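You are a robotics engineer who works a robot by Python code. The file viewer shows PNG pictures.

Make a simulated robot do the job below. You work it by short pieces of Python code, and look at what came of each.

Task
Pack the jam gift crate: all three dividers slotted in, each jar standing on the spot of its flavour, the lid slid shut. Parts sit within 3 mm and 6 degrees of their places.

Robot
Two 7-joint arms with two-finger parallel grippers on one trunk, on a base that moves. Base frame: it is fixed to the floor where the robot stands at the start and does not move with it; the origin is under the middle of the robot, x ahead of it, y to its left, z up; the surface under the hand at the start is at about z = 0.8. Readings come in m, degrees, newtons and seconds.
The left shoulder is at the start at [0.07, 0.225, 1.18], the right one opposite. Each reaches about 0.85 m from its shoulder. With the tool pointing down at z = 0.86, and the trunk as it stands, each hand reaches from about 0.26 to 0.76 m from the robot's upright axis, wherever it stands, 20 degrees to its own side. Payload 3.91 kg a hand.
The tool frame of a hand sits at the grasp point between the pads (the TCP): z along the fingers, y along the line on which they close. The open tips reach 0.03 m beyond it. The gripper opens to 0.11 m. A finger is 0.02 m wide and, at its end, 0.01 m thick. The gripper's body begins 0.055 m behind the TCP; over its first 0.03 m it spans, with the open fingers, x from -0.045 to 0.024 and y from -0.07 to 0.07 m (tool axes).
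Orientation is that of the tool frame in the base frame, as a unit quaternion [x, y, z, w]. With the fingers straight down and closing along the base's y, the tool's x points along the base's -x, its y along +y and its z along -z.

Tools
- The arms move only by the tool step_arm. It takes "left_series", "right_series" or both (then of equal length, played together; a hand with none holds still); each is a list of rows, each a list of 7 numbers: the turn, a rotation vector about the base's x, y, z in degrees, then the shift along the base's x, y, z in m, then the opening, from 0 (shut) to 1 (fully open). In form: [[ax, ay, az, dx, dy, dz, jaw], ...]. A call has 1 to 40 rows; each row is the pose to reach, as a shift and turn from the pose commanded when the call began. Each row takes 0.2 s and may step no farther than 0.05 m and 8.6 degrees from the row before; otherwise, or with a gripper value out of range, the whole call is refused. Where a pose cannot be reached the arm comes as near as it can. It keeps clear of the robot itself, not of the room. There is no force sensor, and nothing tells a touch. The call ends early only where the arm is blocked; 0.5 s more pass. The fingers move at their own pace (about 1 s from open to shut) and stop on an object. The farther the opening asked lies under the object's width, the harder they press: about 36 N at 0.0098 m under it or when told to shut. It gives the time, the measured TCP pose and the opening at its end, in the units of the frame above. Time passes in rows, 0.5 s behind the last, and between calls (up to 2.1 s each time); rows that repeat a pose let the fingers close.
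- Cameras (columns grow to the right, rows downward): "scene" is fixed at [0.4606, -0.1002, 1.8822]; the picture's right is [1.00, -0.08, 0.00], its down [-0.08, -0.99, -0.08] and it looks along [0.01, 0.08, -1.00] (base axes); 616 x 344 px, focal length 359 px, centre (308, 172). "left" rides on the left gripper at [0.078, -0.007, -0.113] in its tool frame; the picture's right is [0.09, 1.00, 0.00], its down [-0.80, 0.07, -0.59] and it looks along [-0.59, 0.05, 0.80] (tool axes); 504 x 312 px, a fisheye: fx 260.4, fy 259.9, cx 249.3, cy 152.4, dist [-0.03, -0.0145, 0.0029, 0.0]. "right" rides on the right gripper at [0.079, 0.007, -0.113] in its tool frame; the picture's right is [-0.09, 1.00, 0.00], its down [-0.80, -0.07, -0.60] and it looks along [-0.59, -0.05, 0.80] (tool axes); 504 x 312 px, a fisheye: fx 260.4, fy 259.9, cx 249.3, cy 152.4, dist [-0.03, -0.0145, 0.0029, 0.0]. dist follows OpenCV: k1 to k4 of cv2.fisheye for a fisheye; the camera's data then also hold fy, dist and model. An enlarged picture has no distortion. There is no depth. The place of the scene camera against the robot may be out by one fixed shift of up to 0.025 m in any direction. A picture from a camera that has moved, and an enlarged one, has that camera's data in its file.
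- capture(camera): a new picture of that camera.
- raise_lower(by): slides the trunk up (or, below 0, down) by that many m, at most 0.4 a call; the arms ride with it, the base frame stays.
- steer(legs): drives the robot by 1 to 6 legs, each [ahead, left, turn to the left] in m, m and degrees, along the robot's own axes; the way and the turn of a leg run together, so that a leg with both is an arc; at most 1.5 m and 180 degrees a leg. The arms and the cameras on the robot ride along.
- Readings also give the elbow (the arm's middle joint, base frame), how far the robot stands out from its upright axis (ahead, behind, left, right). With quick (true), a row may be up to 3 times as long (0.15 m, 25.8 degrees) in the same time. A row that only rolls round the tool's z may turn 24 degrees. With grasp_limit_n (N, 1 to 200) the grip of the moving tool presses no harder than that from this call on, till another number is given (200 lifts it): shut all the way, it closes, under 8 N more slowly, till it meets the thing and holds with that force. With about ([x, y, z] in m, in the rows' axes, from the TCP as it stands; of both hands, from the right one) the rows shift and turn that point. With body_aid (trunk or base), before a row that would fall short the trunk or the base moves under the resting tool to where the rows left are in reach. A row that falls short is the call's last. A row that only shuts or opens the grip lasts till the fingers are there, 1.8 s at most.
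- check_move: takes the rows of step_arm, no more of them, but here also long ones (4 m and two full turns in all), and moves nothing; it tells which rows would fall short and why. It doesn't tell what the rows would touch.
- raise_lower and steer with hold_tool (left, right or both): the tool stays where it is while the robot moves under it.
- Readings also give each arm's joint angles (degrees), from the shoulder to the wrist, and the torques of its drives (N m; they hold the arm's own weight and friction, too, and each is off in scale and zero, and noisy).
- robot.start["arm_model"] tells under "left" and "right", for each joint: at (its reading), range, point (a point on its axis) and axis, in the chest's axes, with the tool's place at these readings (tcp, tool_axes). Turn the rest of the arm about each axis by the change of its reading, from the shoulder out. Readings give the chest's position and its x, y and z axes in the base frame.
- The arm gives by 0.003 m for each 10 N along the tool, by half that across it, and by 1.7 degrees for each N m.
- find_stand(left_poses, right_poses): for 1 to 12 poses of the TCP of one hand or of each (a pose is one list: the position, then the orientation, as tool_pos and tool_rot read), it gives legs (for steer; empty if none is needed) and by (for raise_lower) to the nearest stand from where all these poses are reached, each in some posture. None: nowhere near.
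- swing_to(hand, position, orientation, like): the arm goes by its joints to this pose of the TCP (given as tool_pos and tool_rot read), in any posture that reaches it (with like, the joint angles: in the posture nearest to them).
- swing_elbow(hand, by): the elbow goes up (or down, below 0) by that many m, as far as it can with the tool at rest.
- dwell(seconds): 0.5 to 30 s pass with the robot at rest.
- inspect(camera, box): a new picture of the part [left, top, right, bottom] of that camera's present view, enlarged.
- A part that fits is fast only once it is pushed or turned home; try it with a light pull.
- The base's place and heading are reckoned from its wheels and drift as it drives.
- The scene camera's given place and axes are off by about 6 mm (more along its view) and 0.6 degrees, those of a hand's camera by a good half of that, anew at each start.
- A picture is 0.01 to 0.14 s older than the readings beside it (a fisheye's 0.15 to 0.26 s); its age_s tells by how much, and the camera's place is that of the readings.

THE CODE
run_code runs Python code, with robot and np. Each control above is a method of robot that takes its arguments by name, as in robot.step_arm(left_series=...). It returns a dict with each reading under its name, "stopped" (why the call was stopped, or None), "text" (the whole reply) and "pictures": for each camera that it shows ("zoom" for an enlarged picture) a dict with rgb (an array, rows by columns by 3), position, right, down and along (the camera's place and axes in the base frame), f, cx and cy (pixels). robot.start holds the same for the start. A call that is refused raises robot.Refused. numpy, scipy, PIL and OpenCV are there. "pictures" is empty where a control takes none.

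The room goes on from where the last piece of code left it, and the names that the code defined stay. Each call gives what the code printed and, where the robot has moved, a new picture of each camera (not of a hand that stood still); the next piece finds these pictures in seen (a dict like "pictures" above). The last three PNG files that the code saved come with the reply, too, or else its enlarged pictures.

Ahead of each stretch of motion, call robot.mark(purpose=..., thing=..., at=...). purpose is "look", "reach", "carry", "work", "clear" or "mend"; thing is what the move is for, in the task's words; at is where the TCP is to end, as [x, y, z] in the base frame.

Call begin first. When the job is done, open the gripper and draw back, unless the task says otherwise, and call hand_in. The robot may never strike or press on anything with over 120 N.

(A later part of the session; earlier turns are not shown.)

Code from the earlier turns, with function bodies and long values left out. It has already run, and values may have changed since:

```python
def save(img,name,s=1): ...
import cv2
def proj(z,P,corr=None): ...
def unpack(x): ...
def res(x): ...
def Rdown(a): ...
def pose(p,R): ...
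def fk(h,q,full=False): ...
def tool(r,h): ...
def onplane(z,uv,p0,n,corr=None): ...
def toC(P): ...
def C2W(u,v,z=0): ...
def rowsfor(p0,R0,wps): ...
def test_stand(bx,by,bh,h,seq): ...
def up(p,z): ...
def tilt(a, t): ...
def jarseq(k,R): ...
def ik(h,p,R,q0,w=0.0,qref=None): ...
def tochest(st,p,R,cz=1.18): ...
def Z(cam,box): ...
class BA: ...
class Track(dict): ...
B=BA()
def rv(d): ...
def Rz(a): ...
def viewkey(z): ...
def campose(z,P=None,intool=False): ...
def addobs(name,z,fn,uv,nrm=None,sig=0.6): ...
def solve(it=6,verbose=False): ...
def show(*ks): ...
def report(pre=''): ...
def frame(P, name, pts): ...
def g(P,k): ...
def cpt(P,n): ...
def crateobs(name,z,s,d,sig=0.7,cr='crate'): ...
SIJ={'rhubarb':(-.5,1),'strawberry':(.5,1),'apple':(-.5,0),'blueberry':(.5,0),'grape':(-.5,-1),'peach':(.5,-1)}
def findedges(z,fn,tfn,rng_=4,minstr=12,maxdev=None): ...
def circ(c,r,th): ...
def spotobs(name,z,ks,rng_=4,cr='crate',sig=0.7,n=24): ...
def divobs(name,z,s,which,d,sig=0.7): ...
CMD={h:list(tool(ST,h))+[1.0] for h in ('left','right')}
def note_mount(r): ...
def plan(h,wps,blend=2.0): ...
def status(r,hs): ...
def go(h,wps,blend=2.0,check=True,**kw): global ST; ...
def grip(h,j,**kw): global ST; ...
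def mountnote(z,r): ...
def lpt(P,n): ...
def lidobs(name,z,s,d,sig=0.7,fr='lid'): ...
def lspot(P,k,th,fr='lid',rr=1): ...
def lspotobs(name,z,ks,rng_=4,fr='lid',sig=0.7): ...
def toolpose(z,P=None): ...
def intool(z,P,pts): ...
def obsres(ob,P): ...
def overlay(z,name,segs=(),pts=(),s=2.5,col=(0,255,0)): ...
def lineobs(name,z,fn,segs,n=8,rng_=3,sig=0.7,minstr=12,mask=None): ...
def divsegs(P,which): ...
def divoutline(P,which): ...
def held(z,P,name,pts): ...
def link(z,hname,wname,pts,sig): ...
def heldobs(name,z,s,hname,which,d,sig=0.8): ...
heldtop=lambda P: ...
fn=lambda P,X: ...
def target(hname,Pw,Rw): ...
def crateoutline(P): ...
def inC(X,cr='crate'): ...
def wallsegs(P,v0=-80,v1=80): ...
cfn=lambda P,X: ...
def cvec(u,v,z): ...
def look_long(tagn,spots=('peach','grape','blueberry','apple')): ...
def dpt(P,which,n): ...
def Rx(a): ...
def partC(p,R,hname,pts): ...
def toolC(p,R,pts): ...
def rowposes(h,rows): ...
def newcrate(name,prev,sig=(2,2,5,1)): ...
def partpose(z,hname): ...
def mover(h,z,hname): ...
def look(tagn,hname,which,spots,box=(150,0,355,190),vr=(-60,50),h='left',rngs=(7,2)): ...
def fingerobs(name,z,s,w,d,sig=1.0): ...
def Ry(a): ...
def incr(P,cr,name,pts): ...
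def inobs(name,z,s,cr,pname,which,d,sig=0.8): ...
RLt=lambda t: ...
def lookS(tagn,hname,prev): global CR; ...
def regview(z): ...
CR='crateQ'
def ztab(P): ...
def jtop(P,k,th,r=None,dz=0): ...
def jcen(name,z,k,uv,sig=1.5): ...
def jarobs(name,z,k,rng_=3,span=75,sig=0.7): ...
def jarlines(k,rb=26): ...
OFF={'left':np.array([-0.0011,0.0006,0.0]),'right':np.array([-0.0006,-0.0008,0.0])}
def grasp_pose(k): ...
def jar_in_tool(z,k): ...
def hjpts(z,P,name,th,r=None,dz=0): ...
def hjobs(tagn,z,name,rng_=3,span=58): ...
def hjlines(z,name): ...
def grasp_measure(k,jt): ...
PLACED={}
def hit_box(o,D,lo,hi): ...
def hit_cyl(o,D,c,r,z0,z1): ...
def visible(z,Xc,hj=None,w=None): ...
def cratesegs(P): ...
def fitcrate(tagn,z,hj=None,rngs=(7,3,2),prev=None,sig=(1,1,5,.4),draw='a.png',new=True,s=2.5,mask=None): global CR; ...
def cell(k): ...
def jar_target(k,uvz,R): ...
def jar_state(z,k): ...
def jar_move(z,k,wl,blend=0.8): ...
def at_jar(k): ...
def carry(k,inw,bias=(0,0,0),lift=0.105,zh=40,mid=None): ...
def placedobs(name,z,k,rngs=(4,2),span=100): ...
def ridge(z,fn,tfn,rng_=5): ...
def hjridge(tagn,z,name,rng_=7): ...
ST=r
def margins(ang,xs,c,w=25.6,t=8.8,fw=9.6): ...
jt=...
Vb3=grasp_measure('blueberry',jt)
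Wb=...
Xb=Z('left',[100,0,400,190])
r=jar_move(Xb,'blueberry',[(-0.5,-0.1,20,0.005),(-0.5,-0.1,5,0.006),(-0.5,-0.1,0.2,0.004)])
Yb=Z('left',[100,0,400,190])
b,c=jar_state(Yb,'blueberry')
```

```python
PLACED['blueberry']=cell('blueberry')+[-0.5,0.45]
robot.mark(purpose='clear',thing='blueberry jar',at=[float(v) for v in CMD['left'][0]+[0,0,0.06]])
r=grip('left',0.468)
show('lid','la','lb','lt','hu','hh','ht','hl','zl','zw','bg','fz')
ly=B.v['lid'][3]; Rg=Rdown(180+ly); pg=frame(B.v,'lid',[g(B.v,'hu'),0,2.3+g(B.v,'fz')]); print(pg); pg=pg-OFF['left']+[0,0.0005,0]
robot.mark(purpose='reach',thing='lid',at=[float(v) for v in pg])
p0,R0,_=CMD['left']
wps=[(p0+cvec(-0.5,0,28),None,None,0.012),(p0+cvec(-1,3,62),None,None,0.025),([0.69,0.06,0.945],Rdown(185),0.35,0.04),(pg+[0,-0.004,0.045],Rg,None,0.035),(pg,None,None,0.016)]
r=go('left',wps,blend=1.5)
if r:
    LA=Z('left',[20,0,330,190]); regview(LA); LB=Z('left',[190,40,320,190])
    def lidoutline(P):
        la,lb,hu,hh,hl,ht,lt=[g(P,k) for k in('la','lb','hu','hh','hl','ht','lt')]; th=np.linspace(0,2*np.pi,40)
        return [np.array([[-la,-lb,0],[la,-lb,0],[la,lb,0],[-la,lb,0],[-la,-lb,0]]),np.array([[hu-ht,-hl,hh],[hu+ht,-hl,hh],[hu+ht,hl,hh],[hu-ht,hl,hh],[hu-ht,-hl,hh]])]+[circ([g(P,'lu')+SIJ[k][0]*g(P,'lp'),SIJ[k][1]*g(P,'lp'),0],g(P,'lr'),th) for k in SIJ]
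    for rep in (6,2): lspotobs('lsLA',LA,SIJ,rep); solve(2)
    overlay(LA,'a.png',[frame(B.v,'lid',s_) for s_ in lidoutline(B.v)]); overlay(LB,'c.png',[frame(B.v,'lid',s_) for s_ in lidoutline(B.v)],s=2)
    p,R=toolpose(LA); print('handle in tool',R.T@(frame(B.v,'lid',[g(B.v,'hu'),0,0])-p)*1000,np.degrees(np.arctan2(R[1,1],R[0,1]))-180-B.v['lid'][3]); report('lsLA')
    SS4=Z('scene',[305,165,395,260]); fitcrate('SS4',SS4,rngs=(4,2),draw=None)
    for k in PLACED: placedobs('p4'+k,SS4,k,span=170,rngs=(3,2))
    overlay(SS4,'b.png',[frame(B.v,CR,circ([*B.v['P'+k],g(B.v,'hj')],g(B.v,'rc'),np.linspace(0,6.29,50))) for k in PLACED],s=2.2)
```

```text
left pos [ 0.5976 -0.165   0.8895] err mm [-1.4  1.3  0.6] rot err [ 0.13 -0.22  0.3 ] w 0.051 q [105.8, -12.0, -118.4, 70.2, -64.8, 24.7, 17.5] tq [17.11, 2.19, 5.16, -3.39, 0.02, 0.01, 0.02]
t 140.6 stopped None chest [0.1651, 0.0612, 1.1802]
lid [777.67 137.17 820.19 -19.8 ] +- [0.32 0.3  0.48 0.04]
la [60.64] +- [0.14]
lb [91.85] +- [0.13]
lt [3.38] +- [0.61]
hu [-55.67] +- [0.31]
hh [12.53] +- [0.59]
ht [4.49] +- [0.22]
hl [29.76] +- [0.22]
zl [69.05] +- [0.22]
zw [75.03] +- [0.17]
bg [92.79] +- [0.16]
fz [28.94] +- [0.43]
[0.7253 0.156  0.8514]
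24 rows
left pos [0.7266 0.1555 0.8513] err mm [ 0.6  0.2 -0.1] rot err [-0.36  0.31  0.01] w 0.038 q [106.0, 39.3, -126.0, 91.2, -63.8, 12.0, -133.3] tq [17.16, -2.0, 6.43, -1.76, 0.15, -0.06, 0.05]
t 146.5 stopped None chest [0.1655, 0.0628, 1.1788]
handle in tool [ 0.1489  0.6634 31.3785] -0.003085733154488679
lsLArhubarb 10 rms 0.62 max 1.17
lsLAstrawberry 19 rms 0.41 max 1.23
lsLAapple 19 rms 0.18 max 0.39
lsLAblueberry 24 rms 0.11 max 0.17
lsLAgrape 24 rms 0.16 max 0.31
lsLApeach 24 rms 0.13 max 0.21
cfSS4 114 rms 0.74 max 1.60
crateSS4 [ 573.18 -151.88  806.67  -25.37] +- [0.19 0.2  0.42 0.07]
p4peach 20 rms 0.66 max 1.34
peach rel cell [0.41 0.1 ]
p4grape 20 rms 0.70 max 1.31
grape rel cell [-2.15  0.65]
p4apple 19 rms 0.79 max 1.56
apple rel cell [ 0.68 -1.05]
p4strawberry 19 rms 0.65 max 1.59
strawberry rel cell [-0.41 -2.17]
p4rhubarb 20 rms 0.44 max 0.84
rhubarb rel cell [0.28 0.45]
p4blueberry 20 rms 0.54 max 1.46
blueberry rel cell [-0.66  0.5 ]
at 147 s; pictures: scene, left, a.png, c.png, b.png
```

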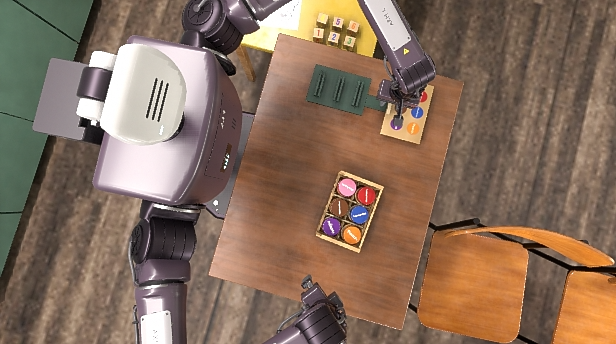

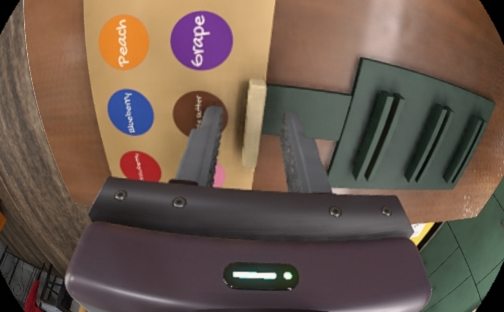

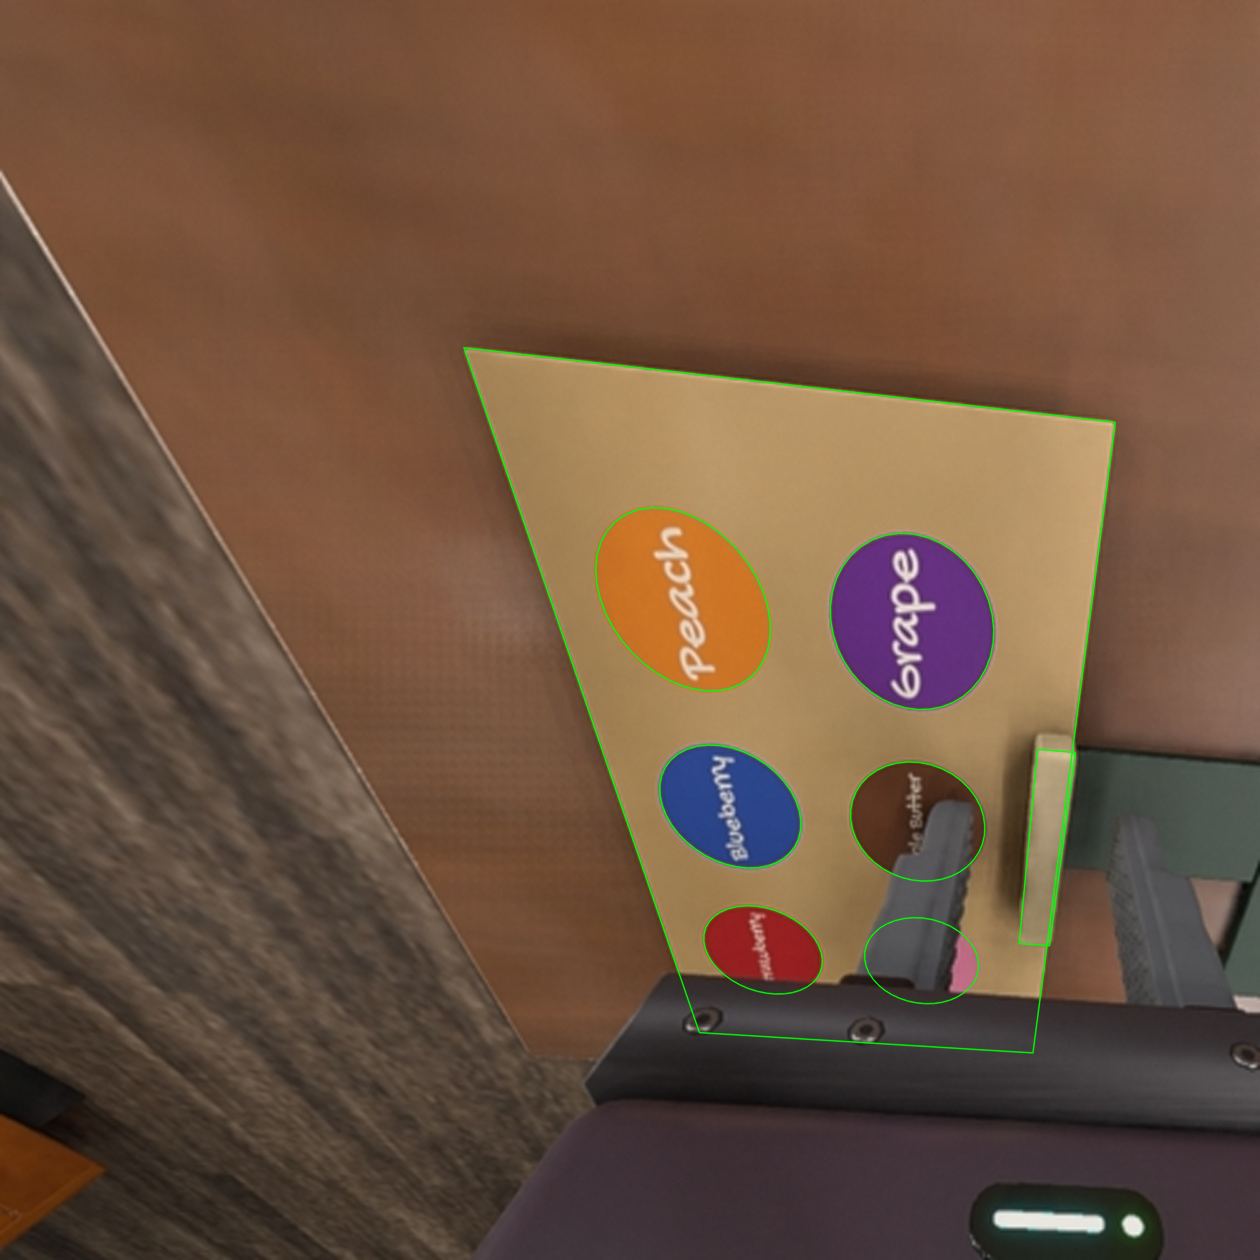

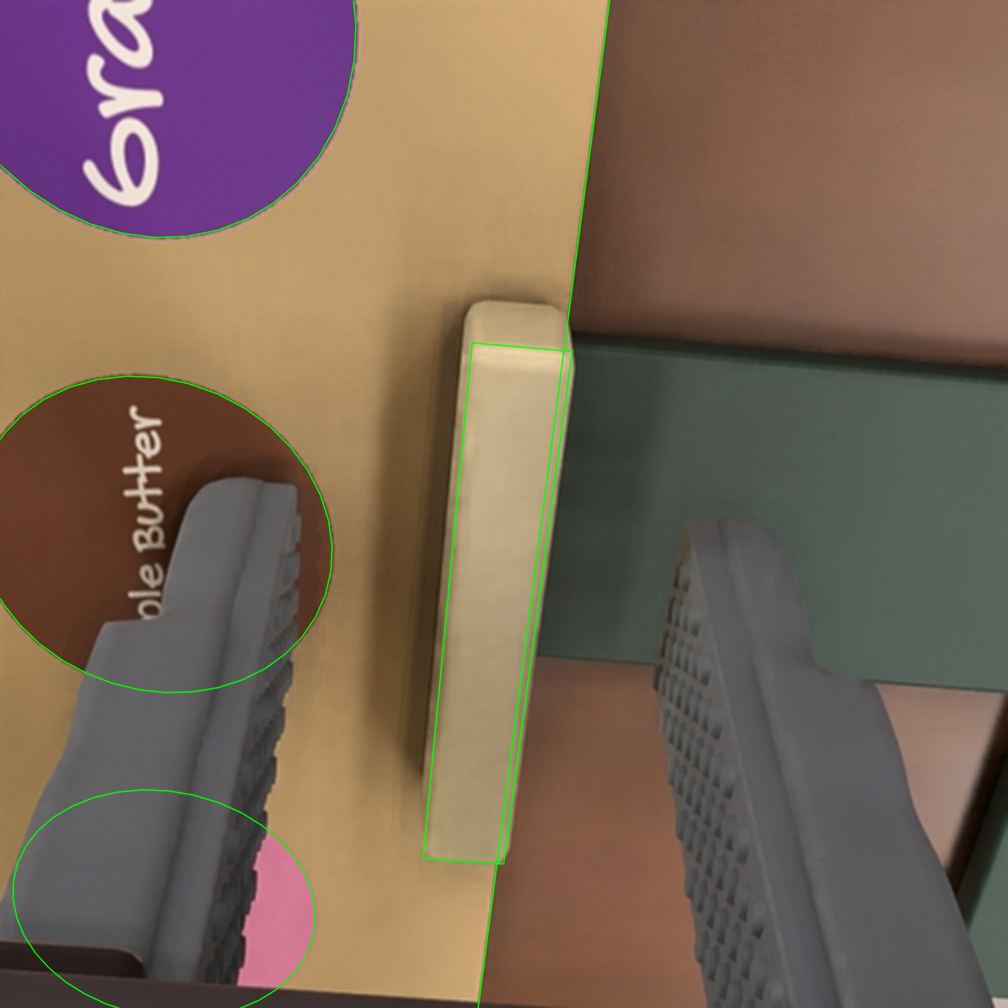

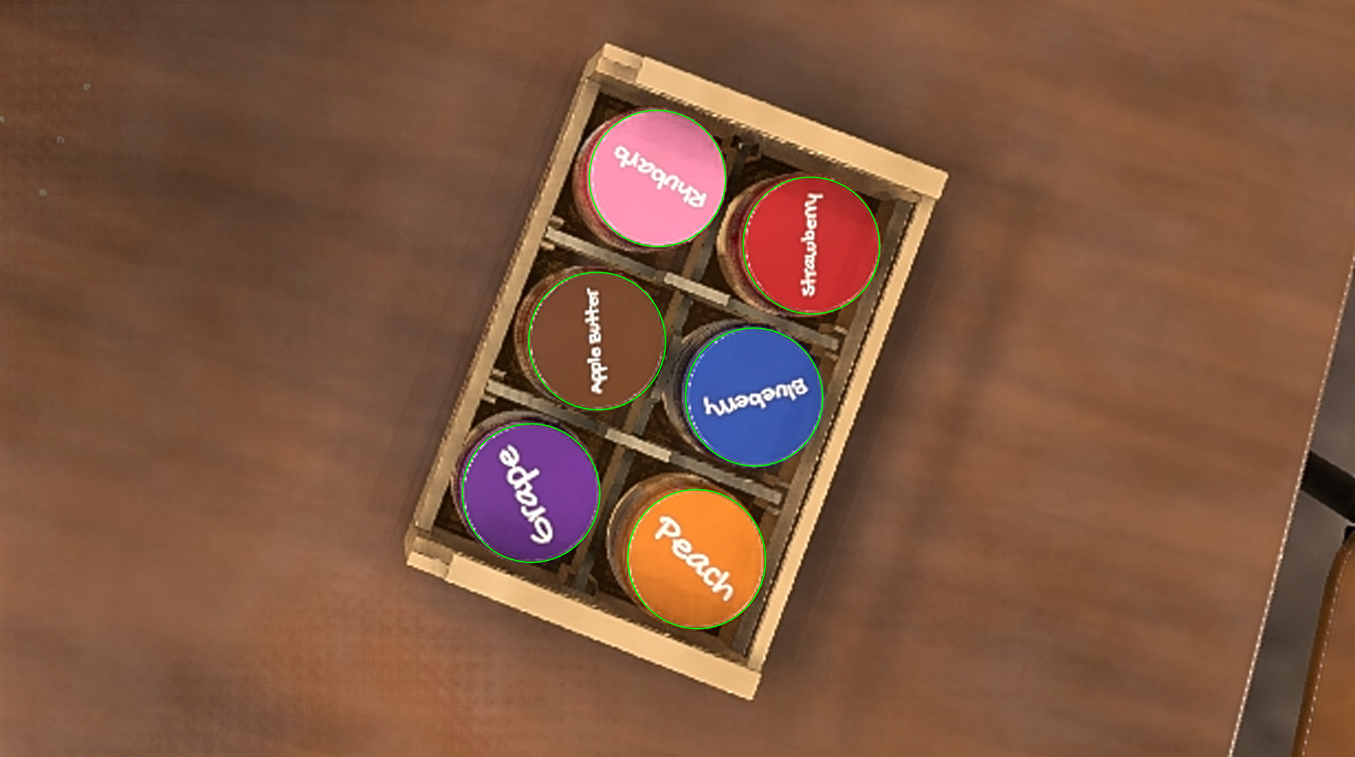

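```python
r=grip('left',0.0)
B.add('Hlid',[0.1,-55.3,31.4,0,0,0],[2,2,2,1.5,1.5,1.5])
def hlspot(z,P,name,k,th): return held(z,P,name,circ([g(P,'lu')+SIJ[k][0]*g(P,'lp'),SIJ[k][1]*g(P,'lp'),0],g(P,'lr'),th))
def fitlid(tagn,z,name,rngs=(7,3,2)):
    regview(z); th=np.linspace(0,2*np.pi,24,endpoint=False)
    for rep in rngs:
        for k in ('grape','peach','blueberry','strawberry','apple'):
            mk=lambda th,k=k:(lambda P:hlspot(z,P,name,k,th))
            uv,nn,ok,_=findedges(z,mk(th),mk(th+.01),rep)
            X=mk(th)(B.v); p,R=toolpose(z); ot=(campose(z)[1]-p)@R*1000; Dt=(X-p)@R*1000-ot
            for lo,hi in [([-11,-17,-60],[11,17,31]),([-11,-23,-60],[11,23,3]),([-60,-75,-120],[27,75,-52])]: ok&=~hit_box(ot,Dt,lo,hi)
            if ok.sum()>4: addobs('hl'+tagn+k,z,mk(th[ok]),uv[ok],nn[ok],0.7)
        solve(2)
    show(name); report('hl'+tagn)
LC=Z('left',[20,0,330,190]); fitlid('C',LC,'Hlid')
cy=B.v[CR][3]; la=g(B.v,'la')
pT,RT=target('Hlid',frame(B.v,CR,[-57-la,1.0,87.5]),Rz(cy)@Rx(2.0)); pT=pT-OFF['left']+[-0.0008,-0.0005,0]; print(pT)
robot.mark(purpose='carry',thing='lid',at=[float(v) for v in target('Hlid',frame(B.v,CR,[-55-la,0,73]),Rz(cy))[0]])
p0=CMD['left'][0]
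wps=[(p0+[0,0,0.03],None,None,0.016),(p0+[-0.02,-0.01,0.095],None,None,0.028),(pT+[0,0,0.025],RT,None,0.036),(pT,None,None,0.012)]
r=go('left',wps,blend=1.8)
if r:
    LD=Z('left',[15,0,330,190]); B.add('Hlid2',B.v['Hlid'].copy(),[1,1,1,1,1,1]); fitlid('D',LD,'Hlid2')
    LS1=Z('scene',[290,160,390,260])
    segs=[frame(B.v,CR,s_) for s_ in crateoutline(B.v)]+[held(LD,B.v,'Hlid2',s_) for s_ in lidoutline(B.v)]
    overlay(LD,'a.png',segs); overlay(LS1,'b.png',segs,s=2.2)
```

```text
left pos [0.7267 0.1558 0.8517] err mm [0.7 0.5 0.3] rot err [-0.33  0.47  0.01] w 0.0091 q [106.0, 39.3, -126.0, 91.1, -63.9, 12.1, -133.3] tq [17.44, -2.18, 6.38, -1.8, 0.06, 0.04, 0.02]
t 147.5 stopped None chest [0.1655, 0.0627, 1.1788]
Hlid [ -0.16 -55.63  30.57   0.43  -0.13  -0.04] +- [0.21 0.2  0.49 0.31 0.23 0.11]
hlCgrape 24 rms 0.08 max 0.18
hlCpeach 24 rms 0.07 max 0.17
hlCblueberry 24 rms 0.13 max 0.21
hlCstrawberry 9 rms 0.19 max 0.25
hlCapple 18 rms 0.10 max 0.16
[ 0.4166 -0.0793  0.9252]
19 rows
left pos [ 0.4162 -0.0776  0.9242] err mm [-0.4  1.7 -1. ] rot err [0.04 0.39 0.31] w 0.0091 q [114.0, -3.5, -104.5, 115.1, -66.9, 16.2, -70.8] tq [13.0, 3.56, 6.32, -1.63, 0.0, -0.12, 0.04]
t 152.1 stopped None chest [0.1632, 0.0609, 1.1799]
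Hlid2 [ -0.19 -55.61  30.65   0.32  -0.16  -0.07] +- [0.21 0.21 0.46 0.35 0.27 0.13]
hlDgrape 24 rms 0.07 max 0.11
hlDpeach 24 rms 0.07 max 0.21
hlDblueberry 24 rms 0.14 max 0.26
hlDstrawberry 9 rms 0.19 max 0.26
hlDapple 18 rms 0.09 max 0.21
at 152 s; pictures: scene, left, a.png, b.png
```

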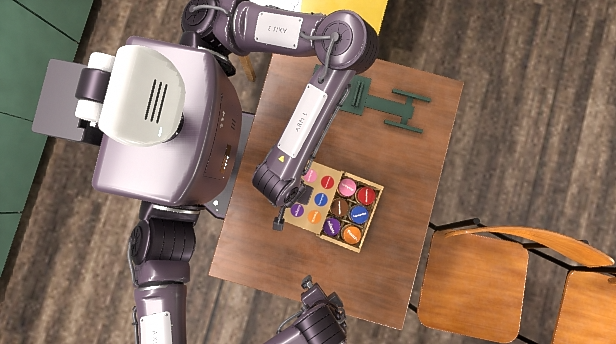

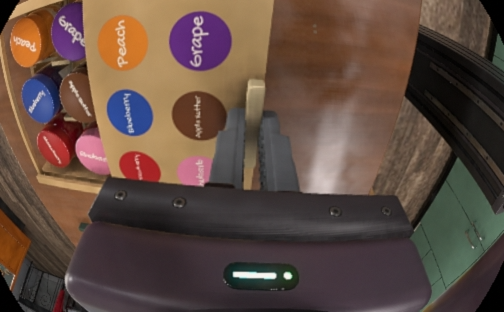

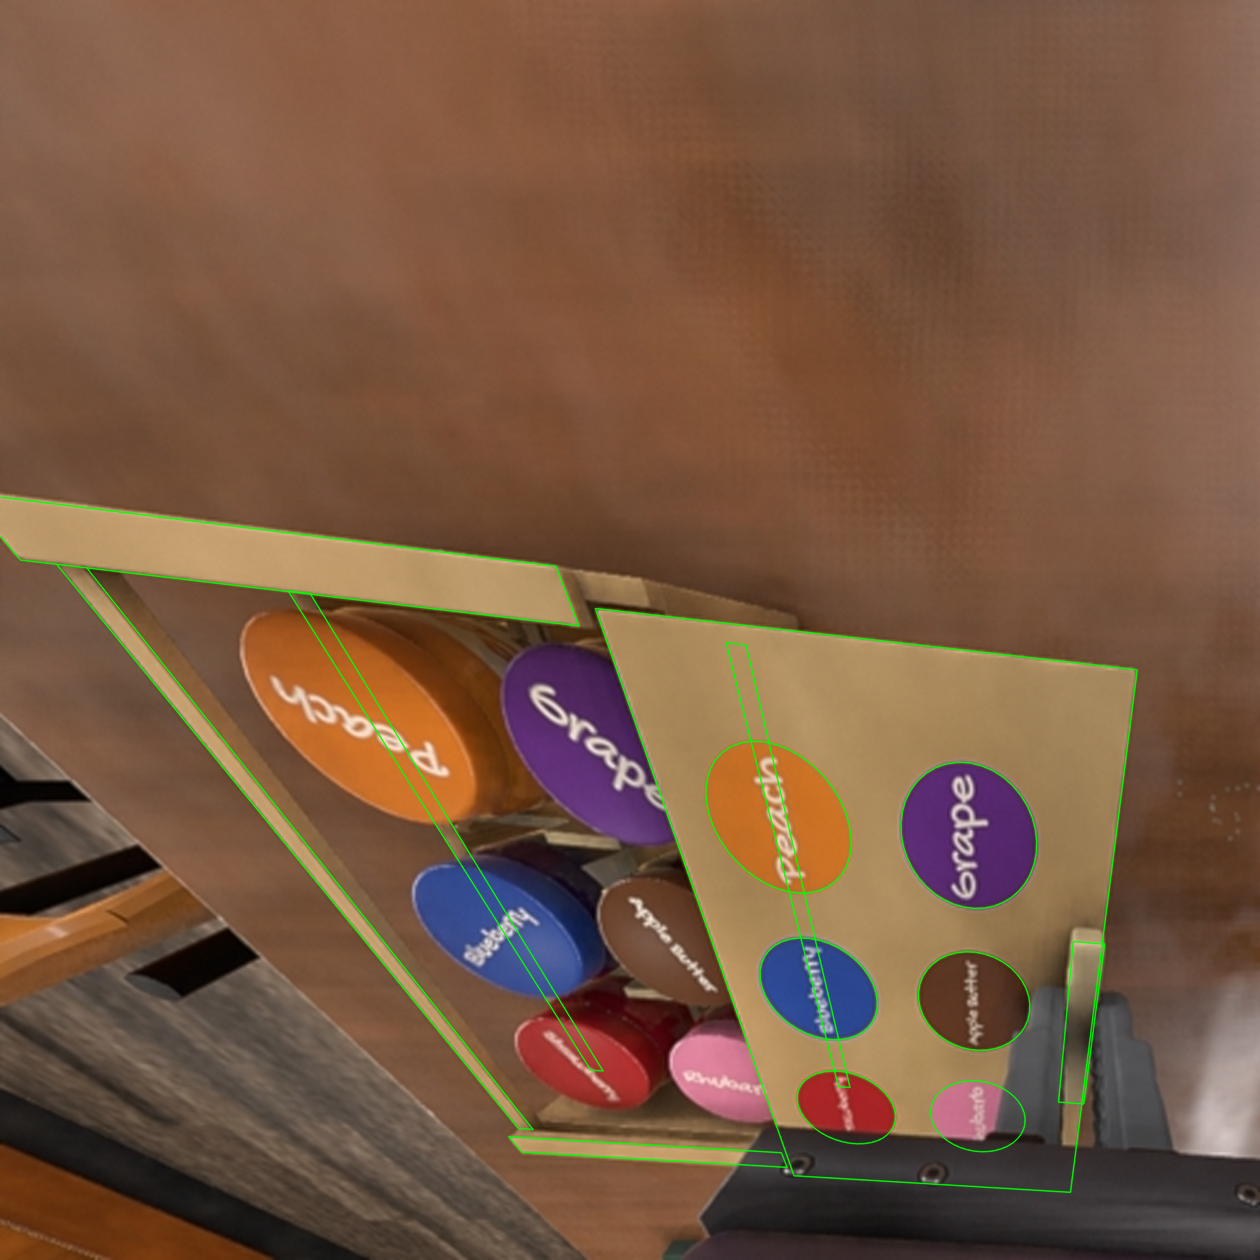

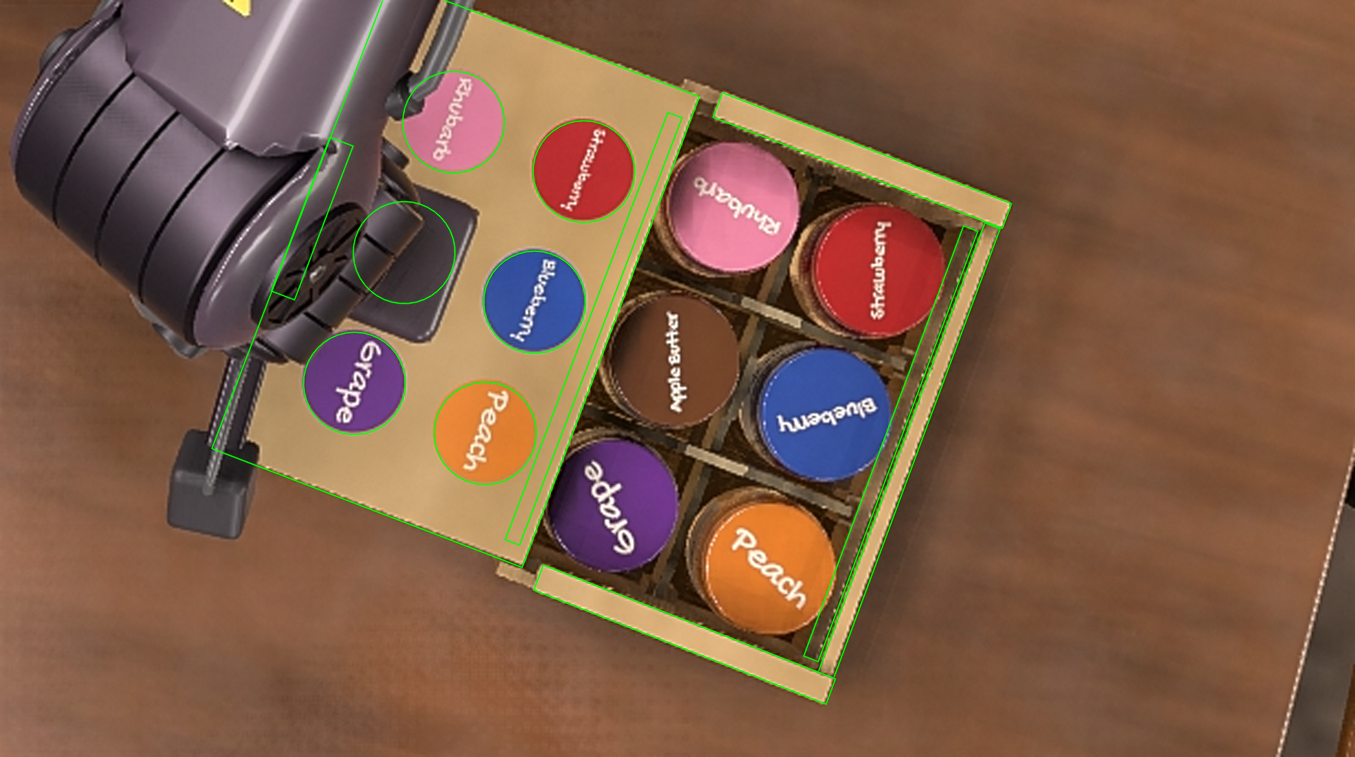

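```python
def lidsegs(P):
    la,lb=g(P,'la'),g(P,'lb'); return [([la,-lb+3,0],[la,lb-3,0]),([-20,-lb,0],[la-3,-lb,0]),([-20,lb,0],[la-3,lb,0])]
def lidmask(z,zh,name,grow=4):
    la,lb=g(B.v,'la')+grow,g(B.v,'lb')+grow; poly=proj(z,held(zh,B.v,name,[[-la,-lb,0],[la,-lb,0],[la,lb,0],[-la,lb,0]])).astype(np.float32)
    return lambda uv:np.array([cv2.pointPolygonTest(poly,(float(a),float(b)),False)<0 for a,b in uv])
def lid_all(tagn,name,zh,zs,first=False):
    fitcrate('L'+tagn,zs,rngs=(3,2),draw=None,mask=lidmask(zs,zh,name),sig=(.5,.5,5,.2))
    fitcrate('Lh'+tagn,zh,rngs=(4,2),draw=None,new=False,mask=lidmask(zh,zh,name))
    th=np.linspace(0,2*np.pi,24,endpoint=False)
    for rep in (4,2):
        for k in ('peach','blueberry','strawberry'):
            mk=lambda th,k=k:(lambda P:hlspot(zh,P,name,k,th))
            uv,nn,ok,_=findedges(zs,mk(th),mk(th+.01),rep)
            if ok.sum()>4: addobs('ls'+tagn+k,zs,mk(th[ok]),uv[ok],nn[ok],0.7)
        lineobs('le'+tagn,zh,lambda P,X:held(zh,P,name,X),lambda P:lidsegs(P)[:2],rng_=2)
        solve(2)
    report('ls'+tagn); report('le'+tagn); lid_state(zh,name)
def lid_state(zh,name):
    la,lb=g(B.v,'la'),g(B.v,'lb')
    print('lid top corners (lead R, lead L, rear R, rear L)\n',np.round(inC(held(zh,B.v,name,[[la,-lb,0],[la,lb,0],[-la,-lb,0],[-la,lb,0]]),CR),2))
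LD1=Z('left',[15,0,250,190]); LS1=Z('scene',[305,160,390,258])
lid_all('1','Hlid2',LD1,LS1); show('lb','bg','zl','zw','lt','Hlid2')
LD2=Z('left',[60,0,120,40]); LS2=Z('scene',[305,165,375,245])
save(LD2,'a.png',2); save(LS2,'b.png',2.2)
```

```text
cfL1 92 rms 0.67 max 1.56
crateL1 [ 573.38 -151.95  806.76  -25.41] +- [0.18 0.19 0.39 0.07]
cfLh1 58 rms 0.44 max 1.31
crateL1 [ 573.38 -151.95  806.76  -25.46] +- [0.18 0.18 0.39 0.07]
n_left_0.3887_-0.1562_1.0344 [ 0.17 -0.11 -0.02  0.   -0.02  0.06] +- [0.52 0.37 0.47 0.07 0.07 0.06]
ls1peach 24 rms 0.22 max 0.38
ls1blueberry 24 rms 0.12 max 0.21
ls1strawberry 24 rms 0.15 max 0.23
le1 15 rms 0.18 max 0.34
lid top corners (lead R, lead L, rear R, rear L)
 [[ -57.78  -91.04   82.87]
 [ -59.     92.82   89.12]
 [-179.11  -91.88   83.87]
 [-180.33   91.98   90.12]]
lb [91.99] +- [0.11]
bg [92.8] +- [0.16]
zl [69.07] +- [0.22]
zw [75.02] +- [0.17]
lt [3.51] +- [0.61]
Hlid2 [ -0.25 -55.64  30.75   0.34  -0.23  -0.13] +- [0.19 0.18 0.43 0.3  0.22 0.09]
at 152 s; pictures: a.png, b.png
```

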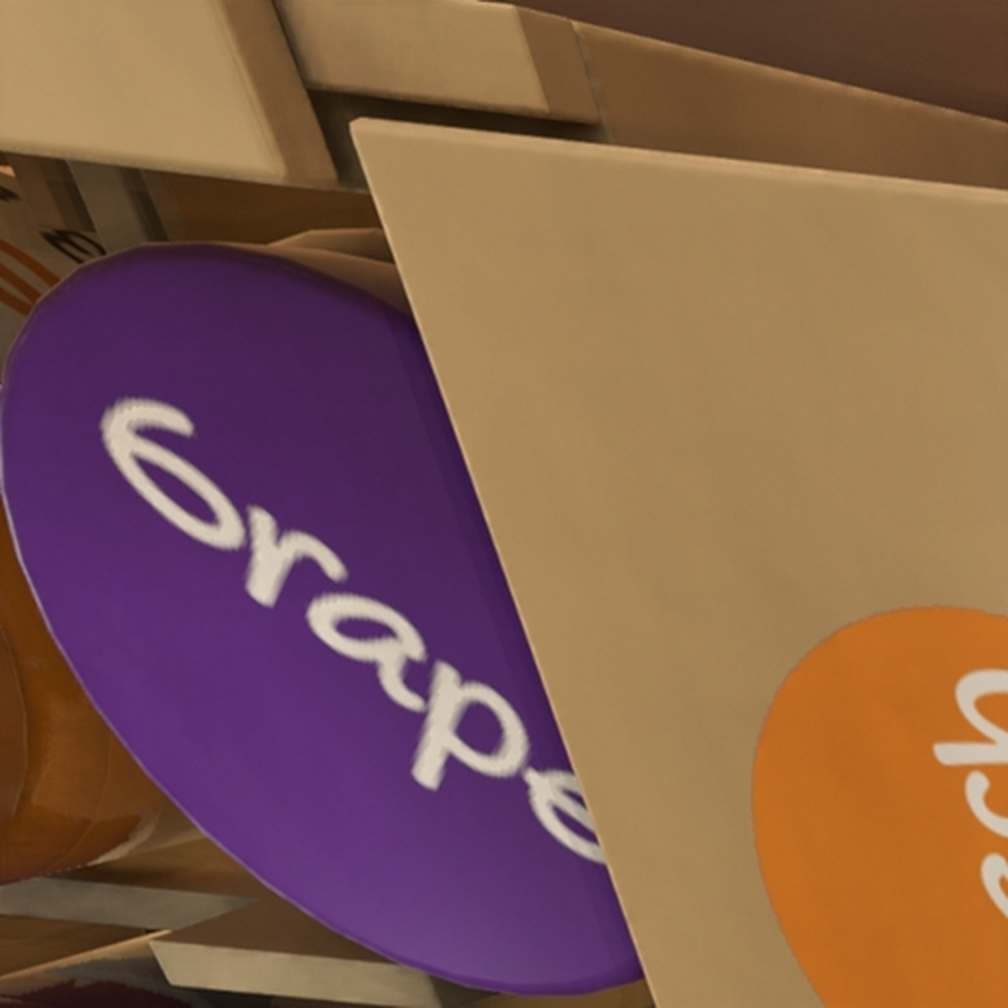

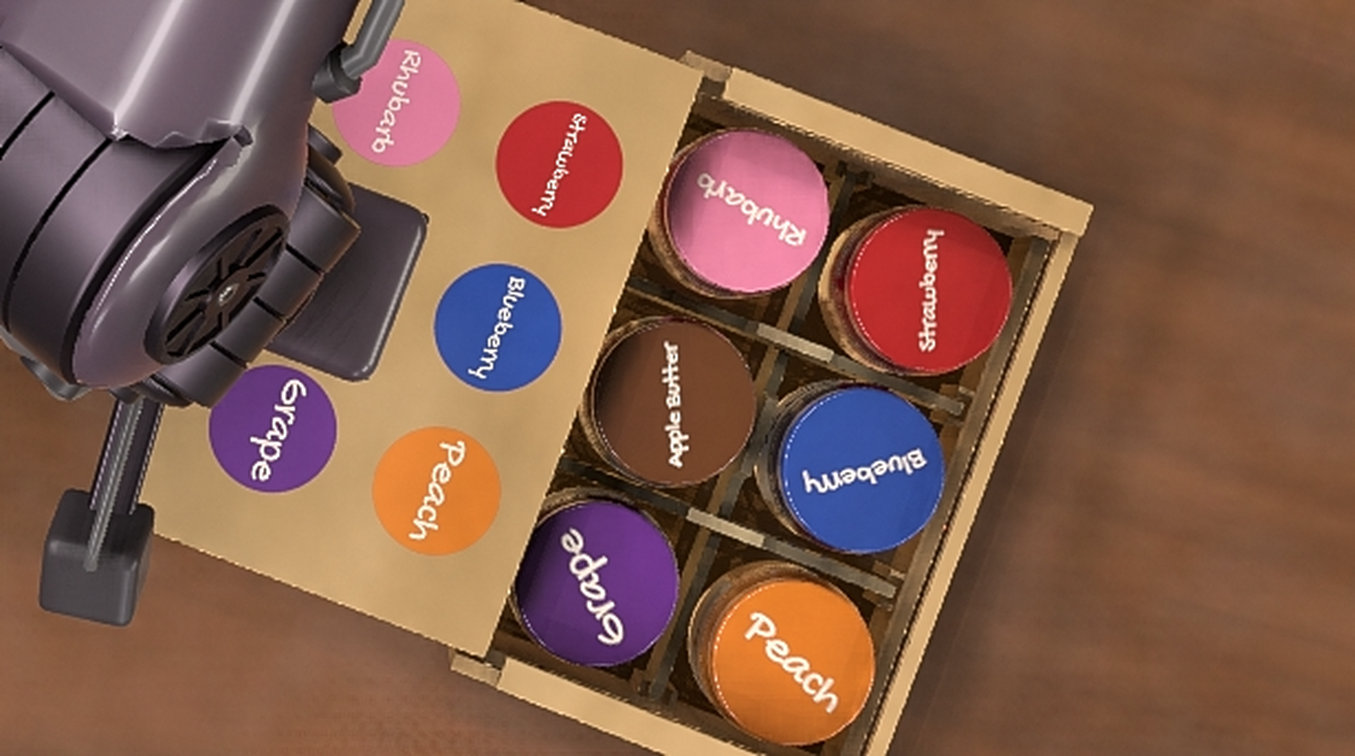

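```python
zs=Z('scene',[290,140,430,290]); save(zs['rgb'],'a.png',2)
zh=Z('left',[0,0,504,312]); save(zh['rgb'],'b.png',2)
lid_state(LD1,'Hlid2')
print(ST['left_joint torques'],ST['left_tool_pos'])
```

```text
lid top corners (lead R, lead L, rear R, rear L)
 [[ -57.78  -91.04   82.87]
 [ -59.     92.82   89.12]
 [-179.11  -91.88   83.87]
 [-180.33   91.98   90.12]]
[13.0, 3.56, 6.32, -1.63, 0.0, -0.12, 0.04] [0.4162, -0.0776, 0.9242]
at 152 s; pictures: a.png, b.png
```

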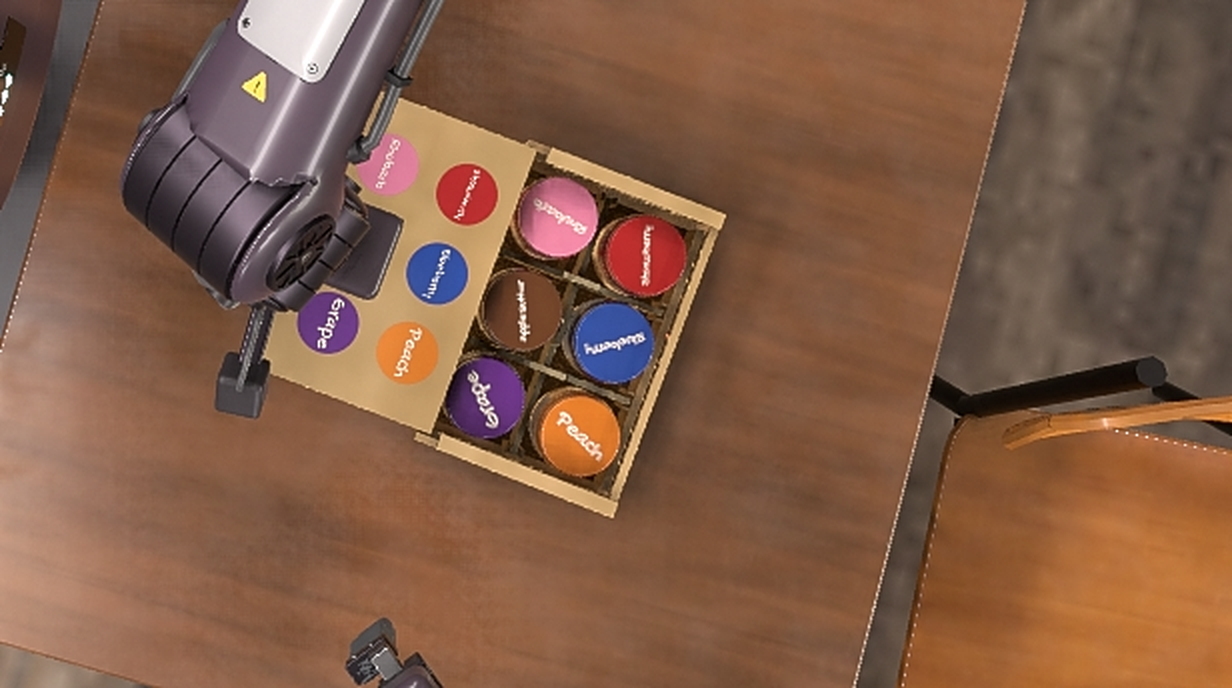

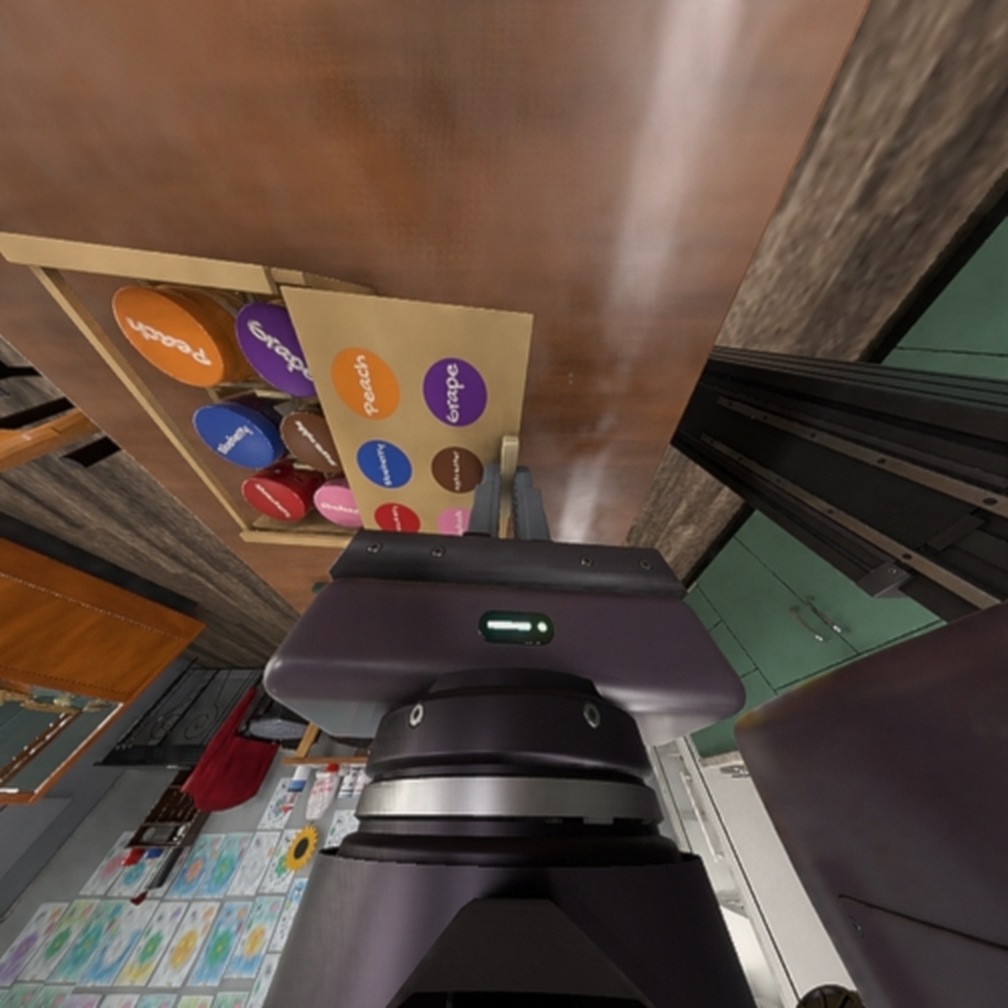

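```python
mv=mover('left',LD1,'Hlid2')
p,R=mv([-116.3,1.3,77.7],Rx(2)); print(p)
robot.mark(purpose='carry',thing='lid',at=[float(x) for x in p])
r=go('left',[(p,R,None,0.003)],blend=0.8)
LD2=Z('left',[15,0,250,190]); LS2=Z('scene',[305,160,390,258])
B.add('Hlid3',B.v['Hlid2'].copy(),[1]*6)
fitlid('LD2',LD2,'Hlid3')
lid_all('D2','Hlid3',LD2,LS2)
save(LD2['rgb'],'a.png',2); save(LS2['rgb'],'b.png',2)
zz=Z('left',[110,115,190,175]); save(zz['rgb'],'c.png',2)
```

```text
[ 0.4194 -0.0793  0.916 ]
5 rows
left pos [ 0.4183 -0.078   0.9163] err mm [-1.1  1.3  0.3] rot err [0.02 0.47 0.29] w 0.0091 q [113.3, -4.1, -105.8, 114.5, -66.4, 14.9, -71.7] tq [12.17, 2.71, 5.95, -1.91, 0.09, -0.07, 0.02]
t 153.4 stopped None chest [0.1632, 0.0609, 1.1799]
Hlid3 [ -0.2  -55.65  30.71   0.29  -0.14  -0.06] +- [0.2  0.19 0.44 0.33 0.26 0.12]
hlLD2grape 24 rms 0.07 max 0.15
hlLD2peach 24 rms 0.07 max 0.14
hlLD2blueberry 24 rms 0.14 max 0.22
hlLD2strawberry 9 rms 0.19 max 0.25
hlLD2apple 18 rms 0.09 max 0.20
cfLD2 92 rms 0.67 max 1.53
crateLD2 [ 573.47 -152.    806.77  -25.42] +- [0.17 0.18 0.37 0.07]
cfLhD2 56 rms 0.39 max 0.78
crateLD2 [ 573.46 -152.01  806.76  -25.43] +- [0.17 0.17 0.37 0.07]
n_left_0.3904_-0.1564_1.0259 [ 0.48  0.37 -0.28  0.02 -0.02  0.04] +- [0.51 0.36 0.46 0.07 0.07 0.07]
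lsD2peach 24 rms 0.10 max 0.21
lsD2blueberry 24 rms 0.14 max 0.23
lsD2strawberry 24 rms 0.16 max 0.28
leD2 15 rms 0.31 max 1.04
lid top corners (lead R, lead L, rear R, rear L)
 [[ -54.96  -90.43   74.98]
 [ -54.77   93.32   81.48]
 [-176.32  -90.31   75.11]
 [-176.13   93.45   81.61]]
at 153 s; pictures: scene, left, a.png, b.png, c.png
```

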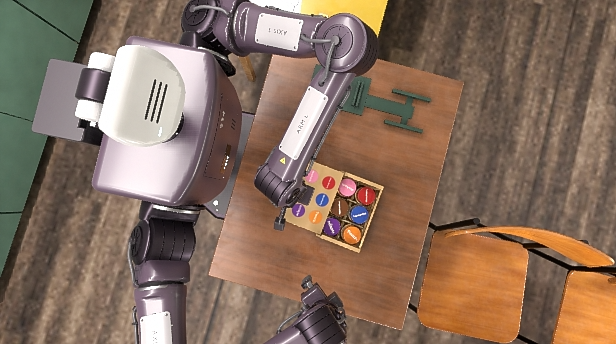

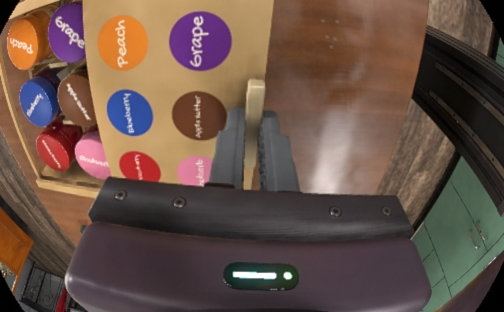

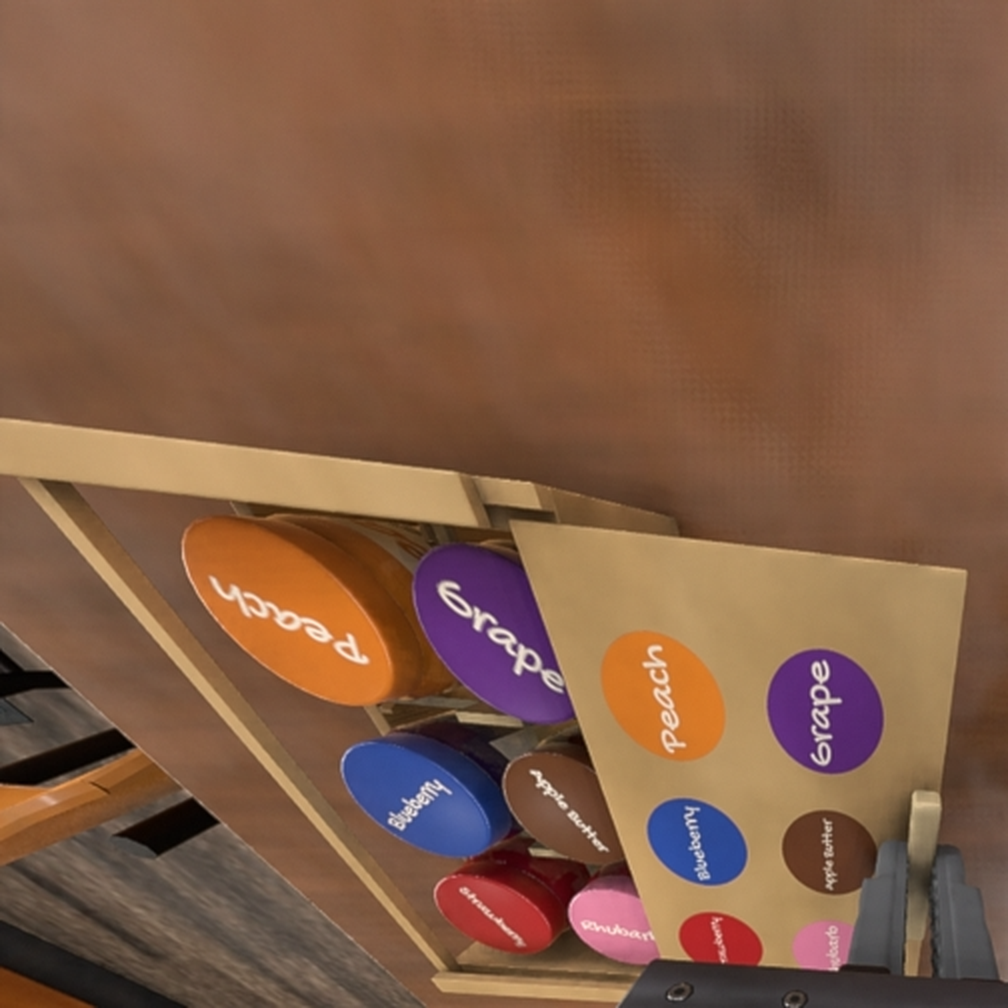

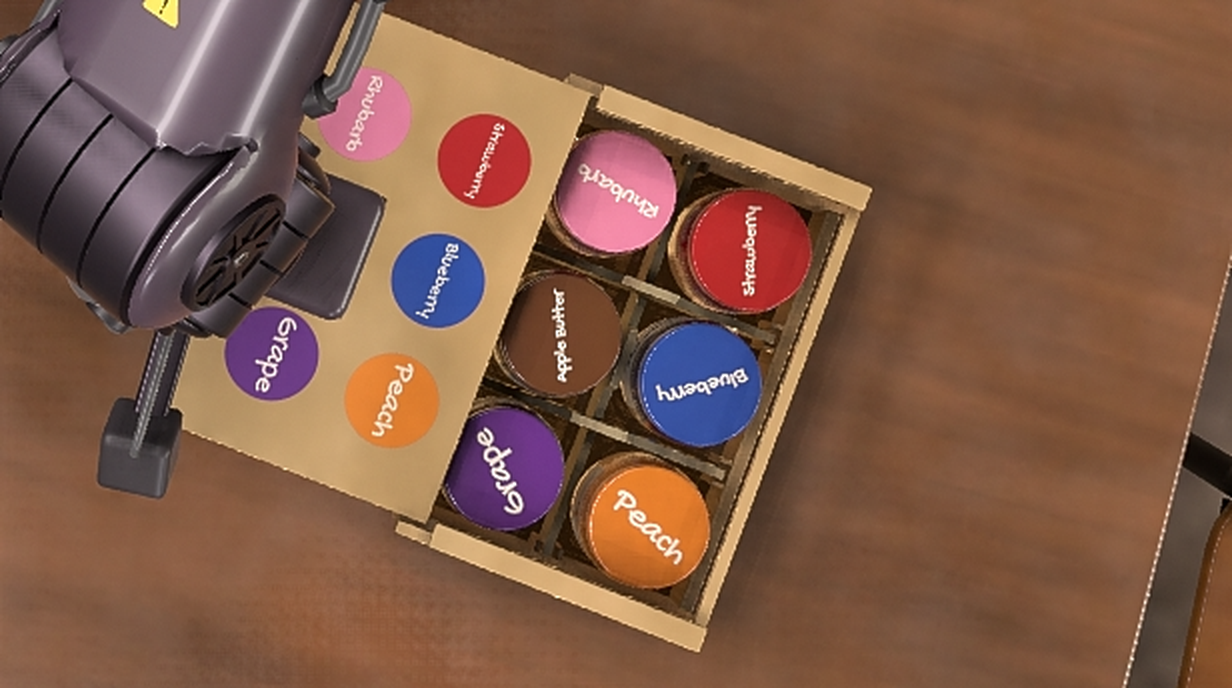

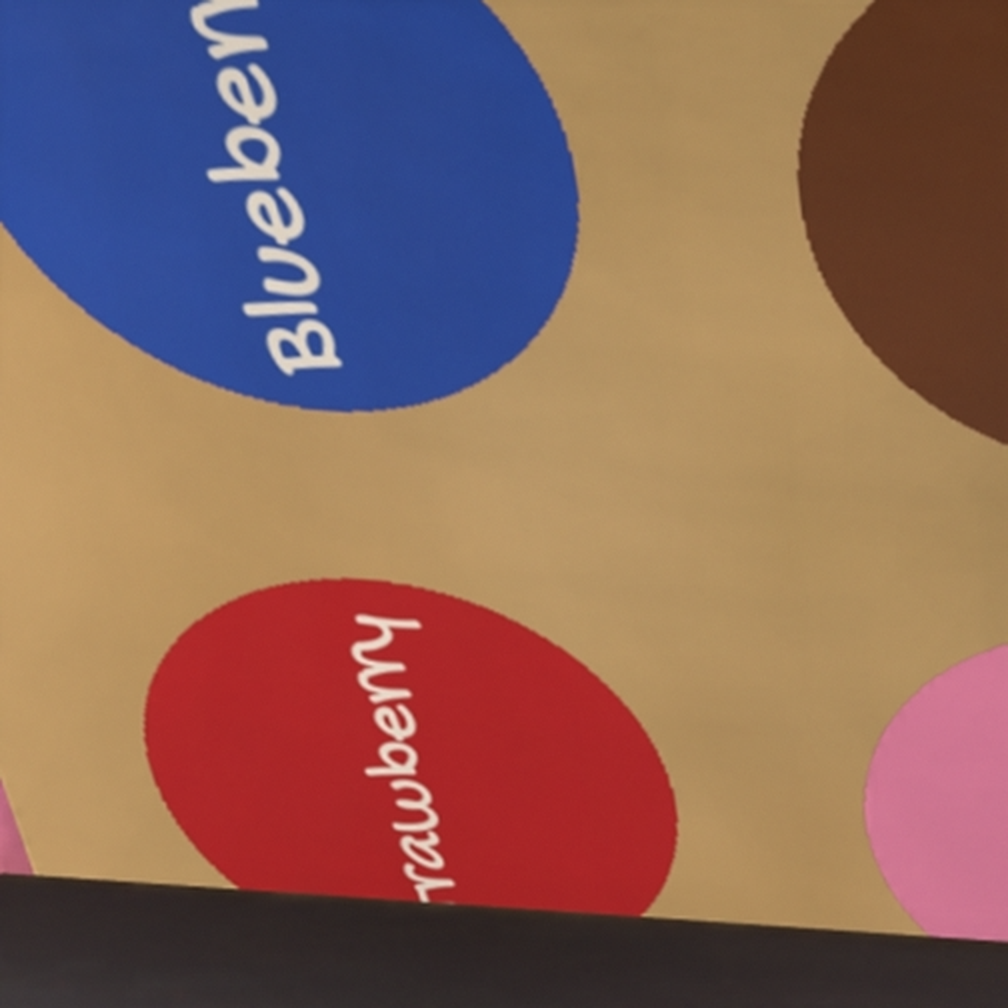

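```python
zz=Z('left',[50,0,150,40]); overlay(zz,'a.png',[frame(B.v,CR,s_) for s_ in crateoutline(B.v)],s=2)
save(zz['rgb'],'b.png',2)
```

```text
at 153 s; pictures: a.png, b.png
```

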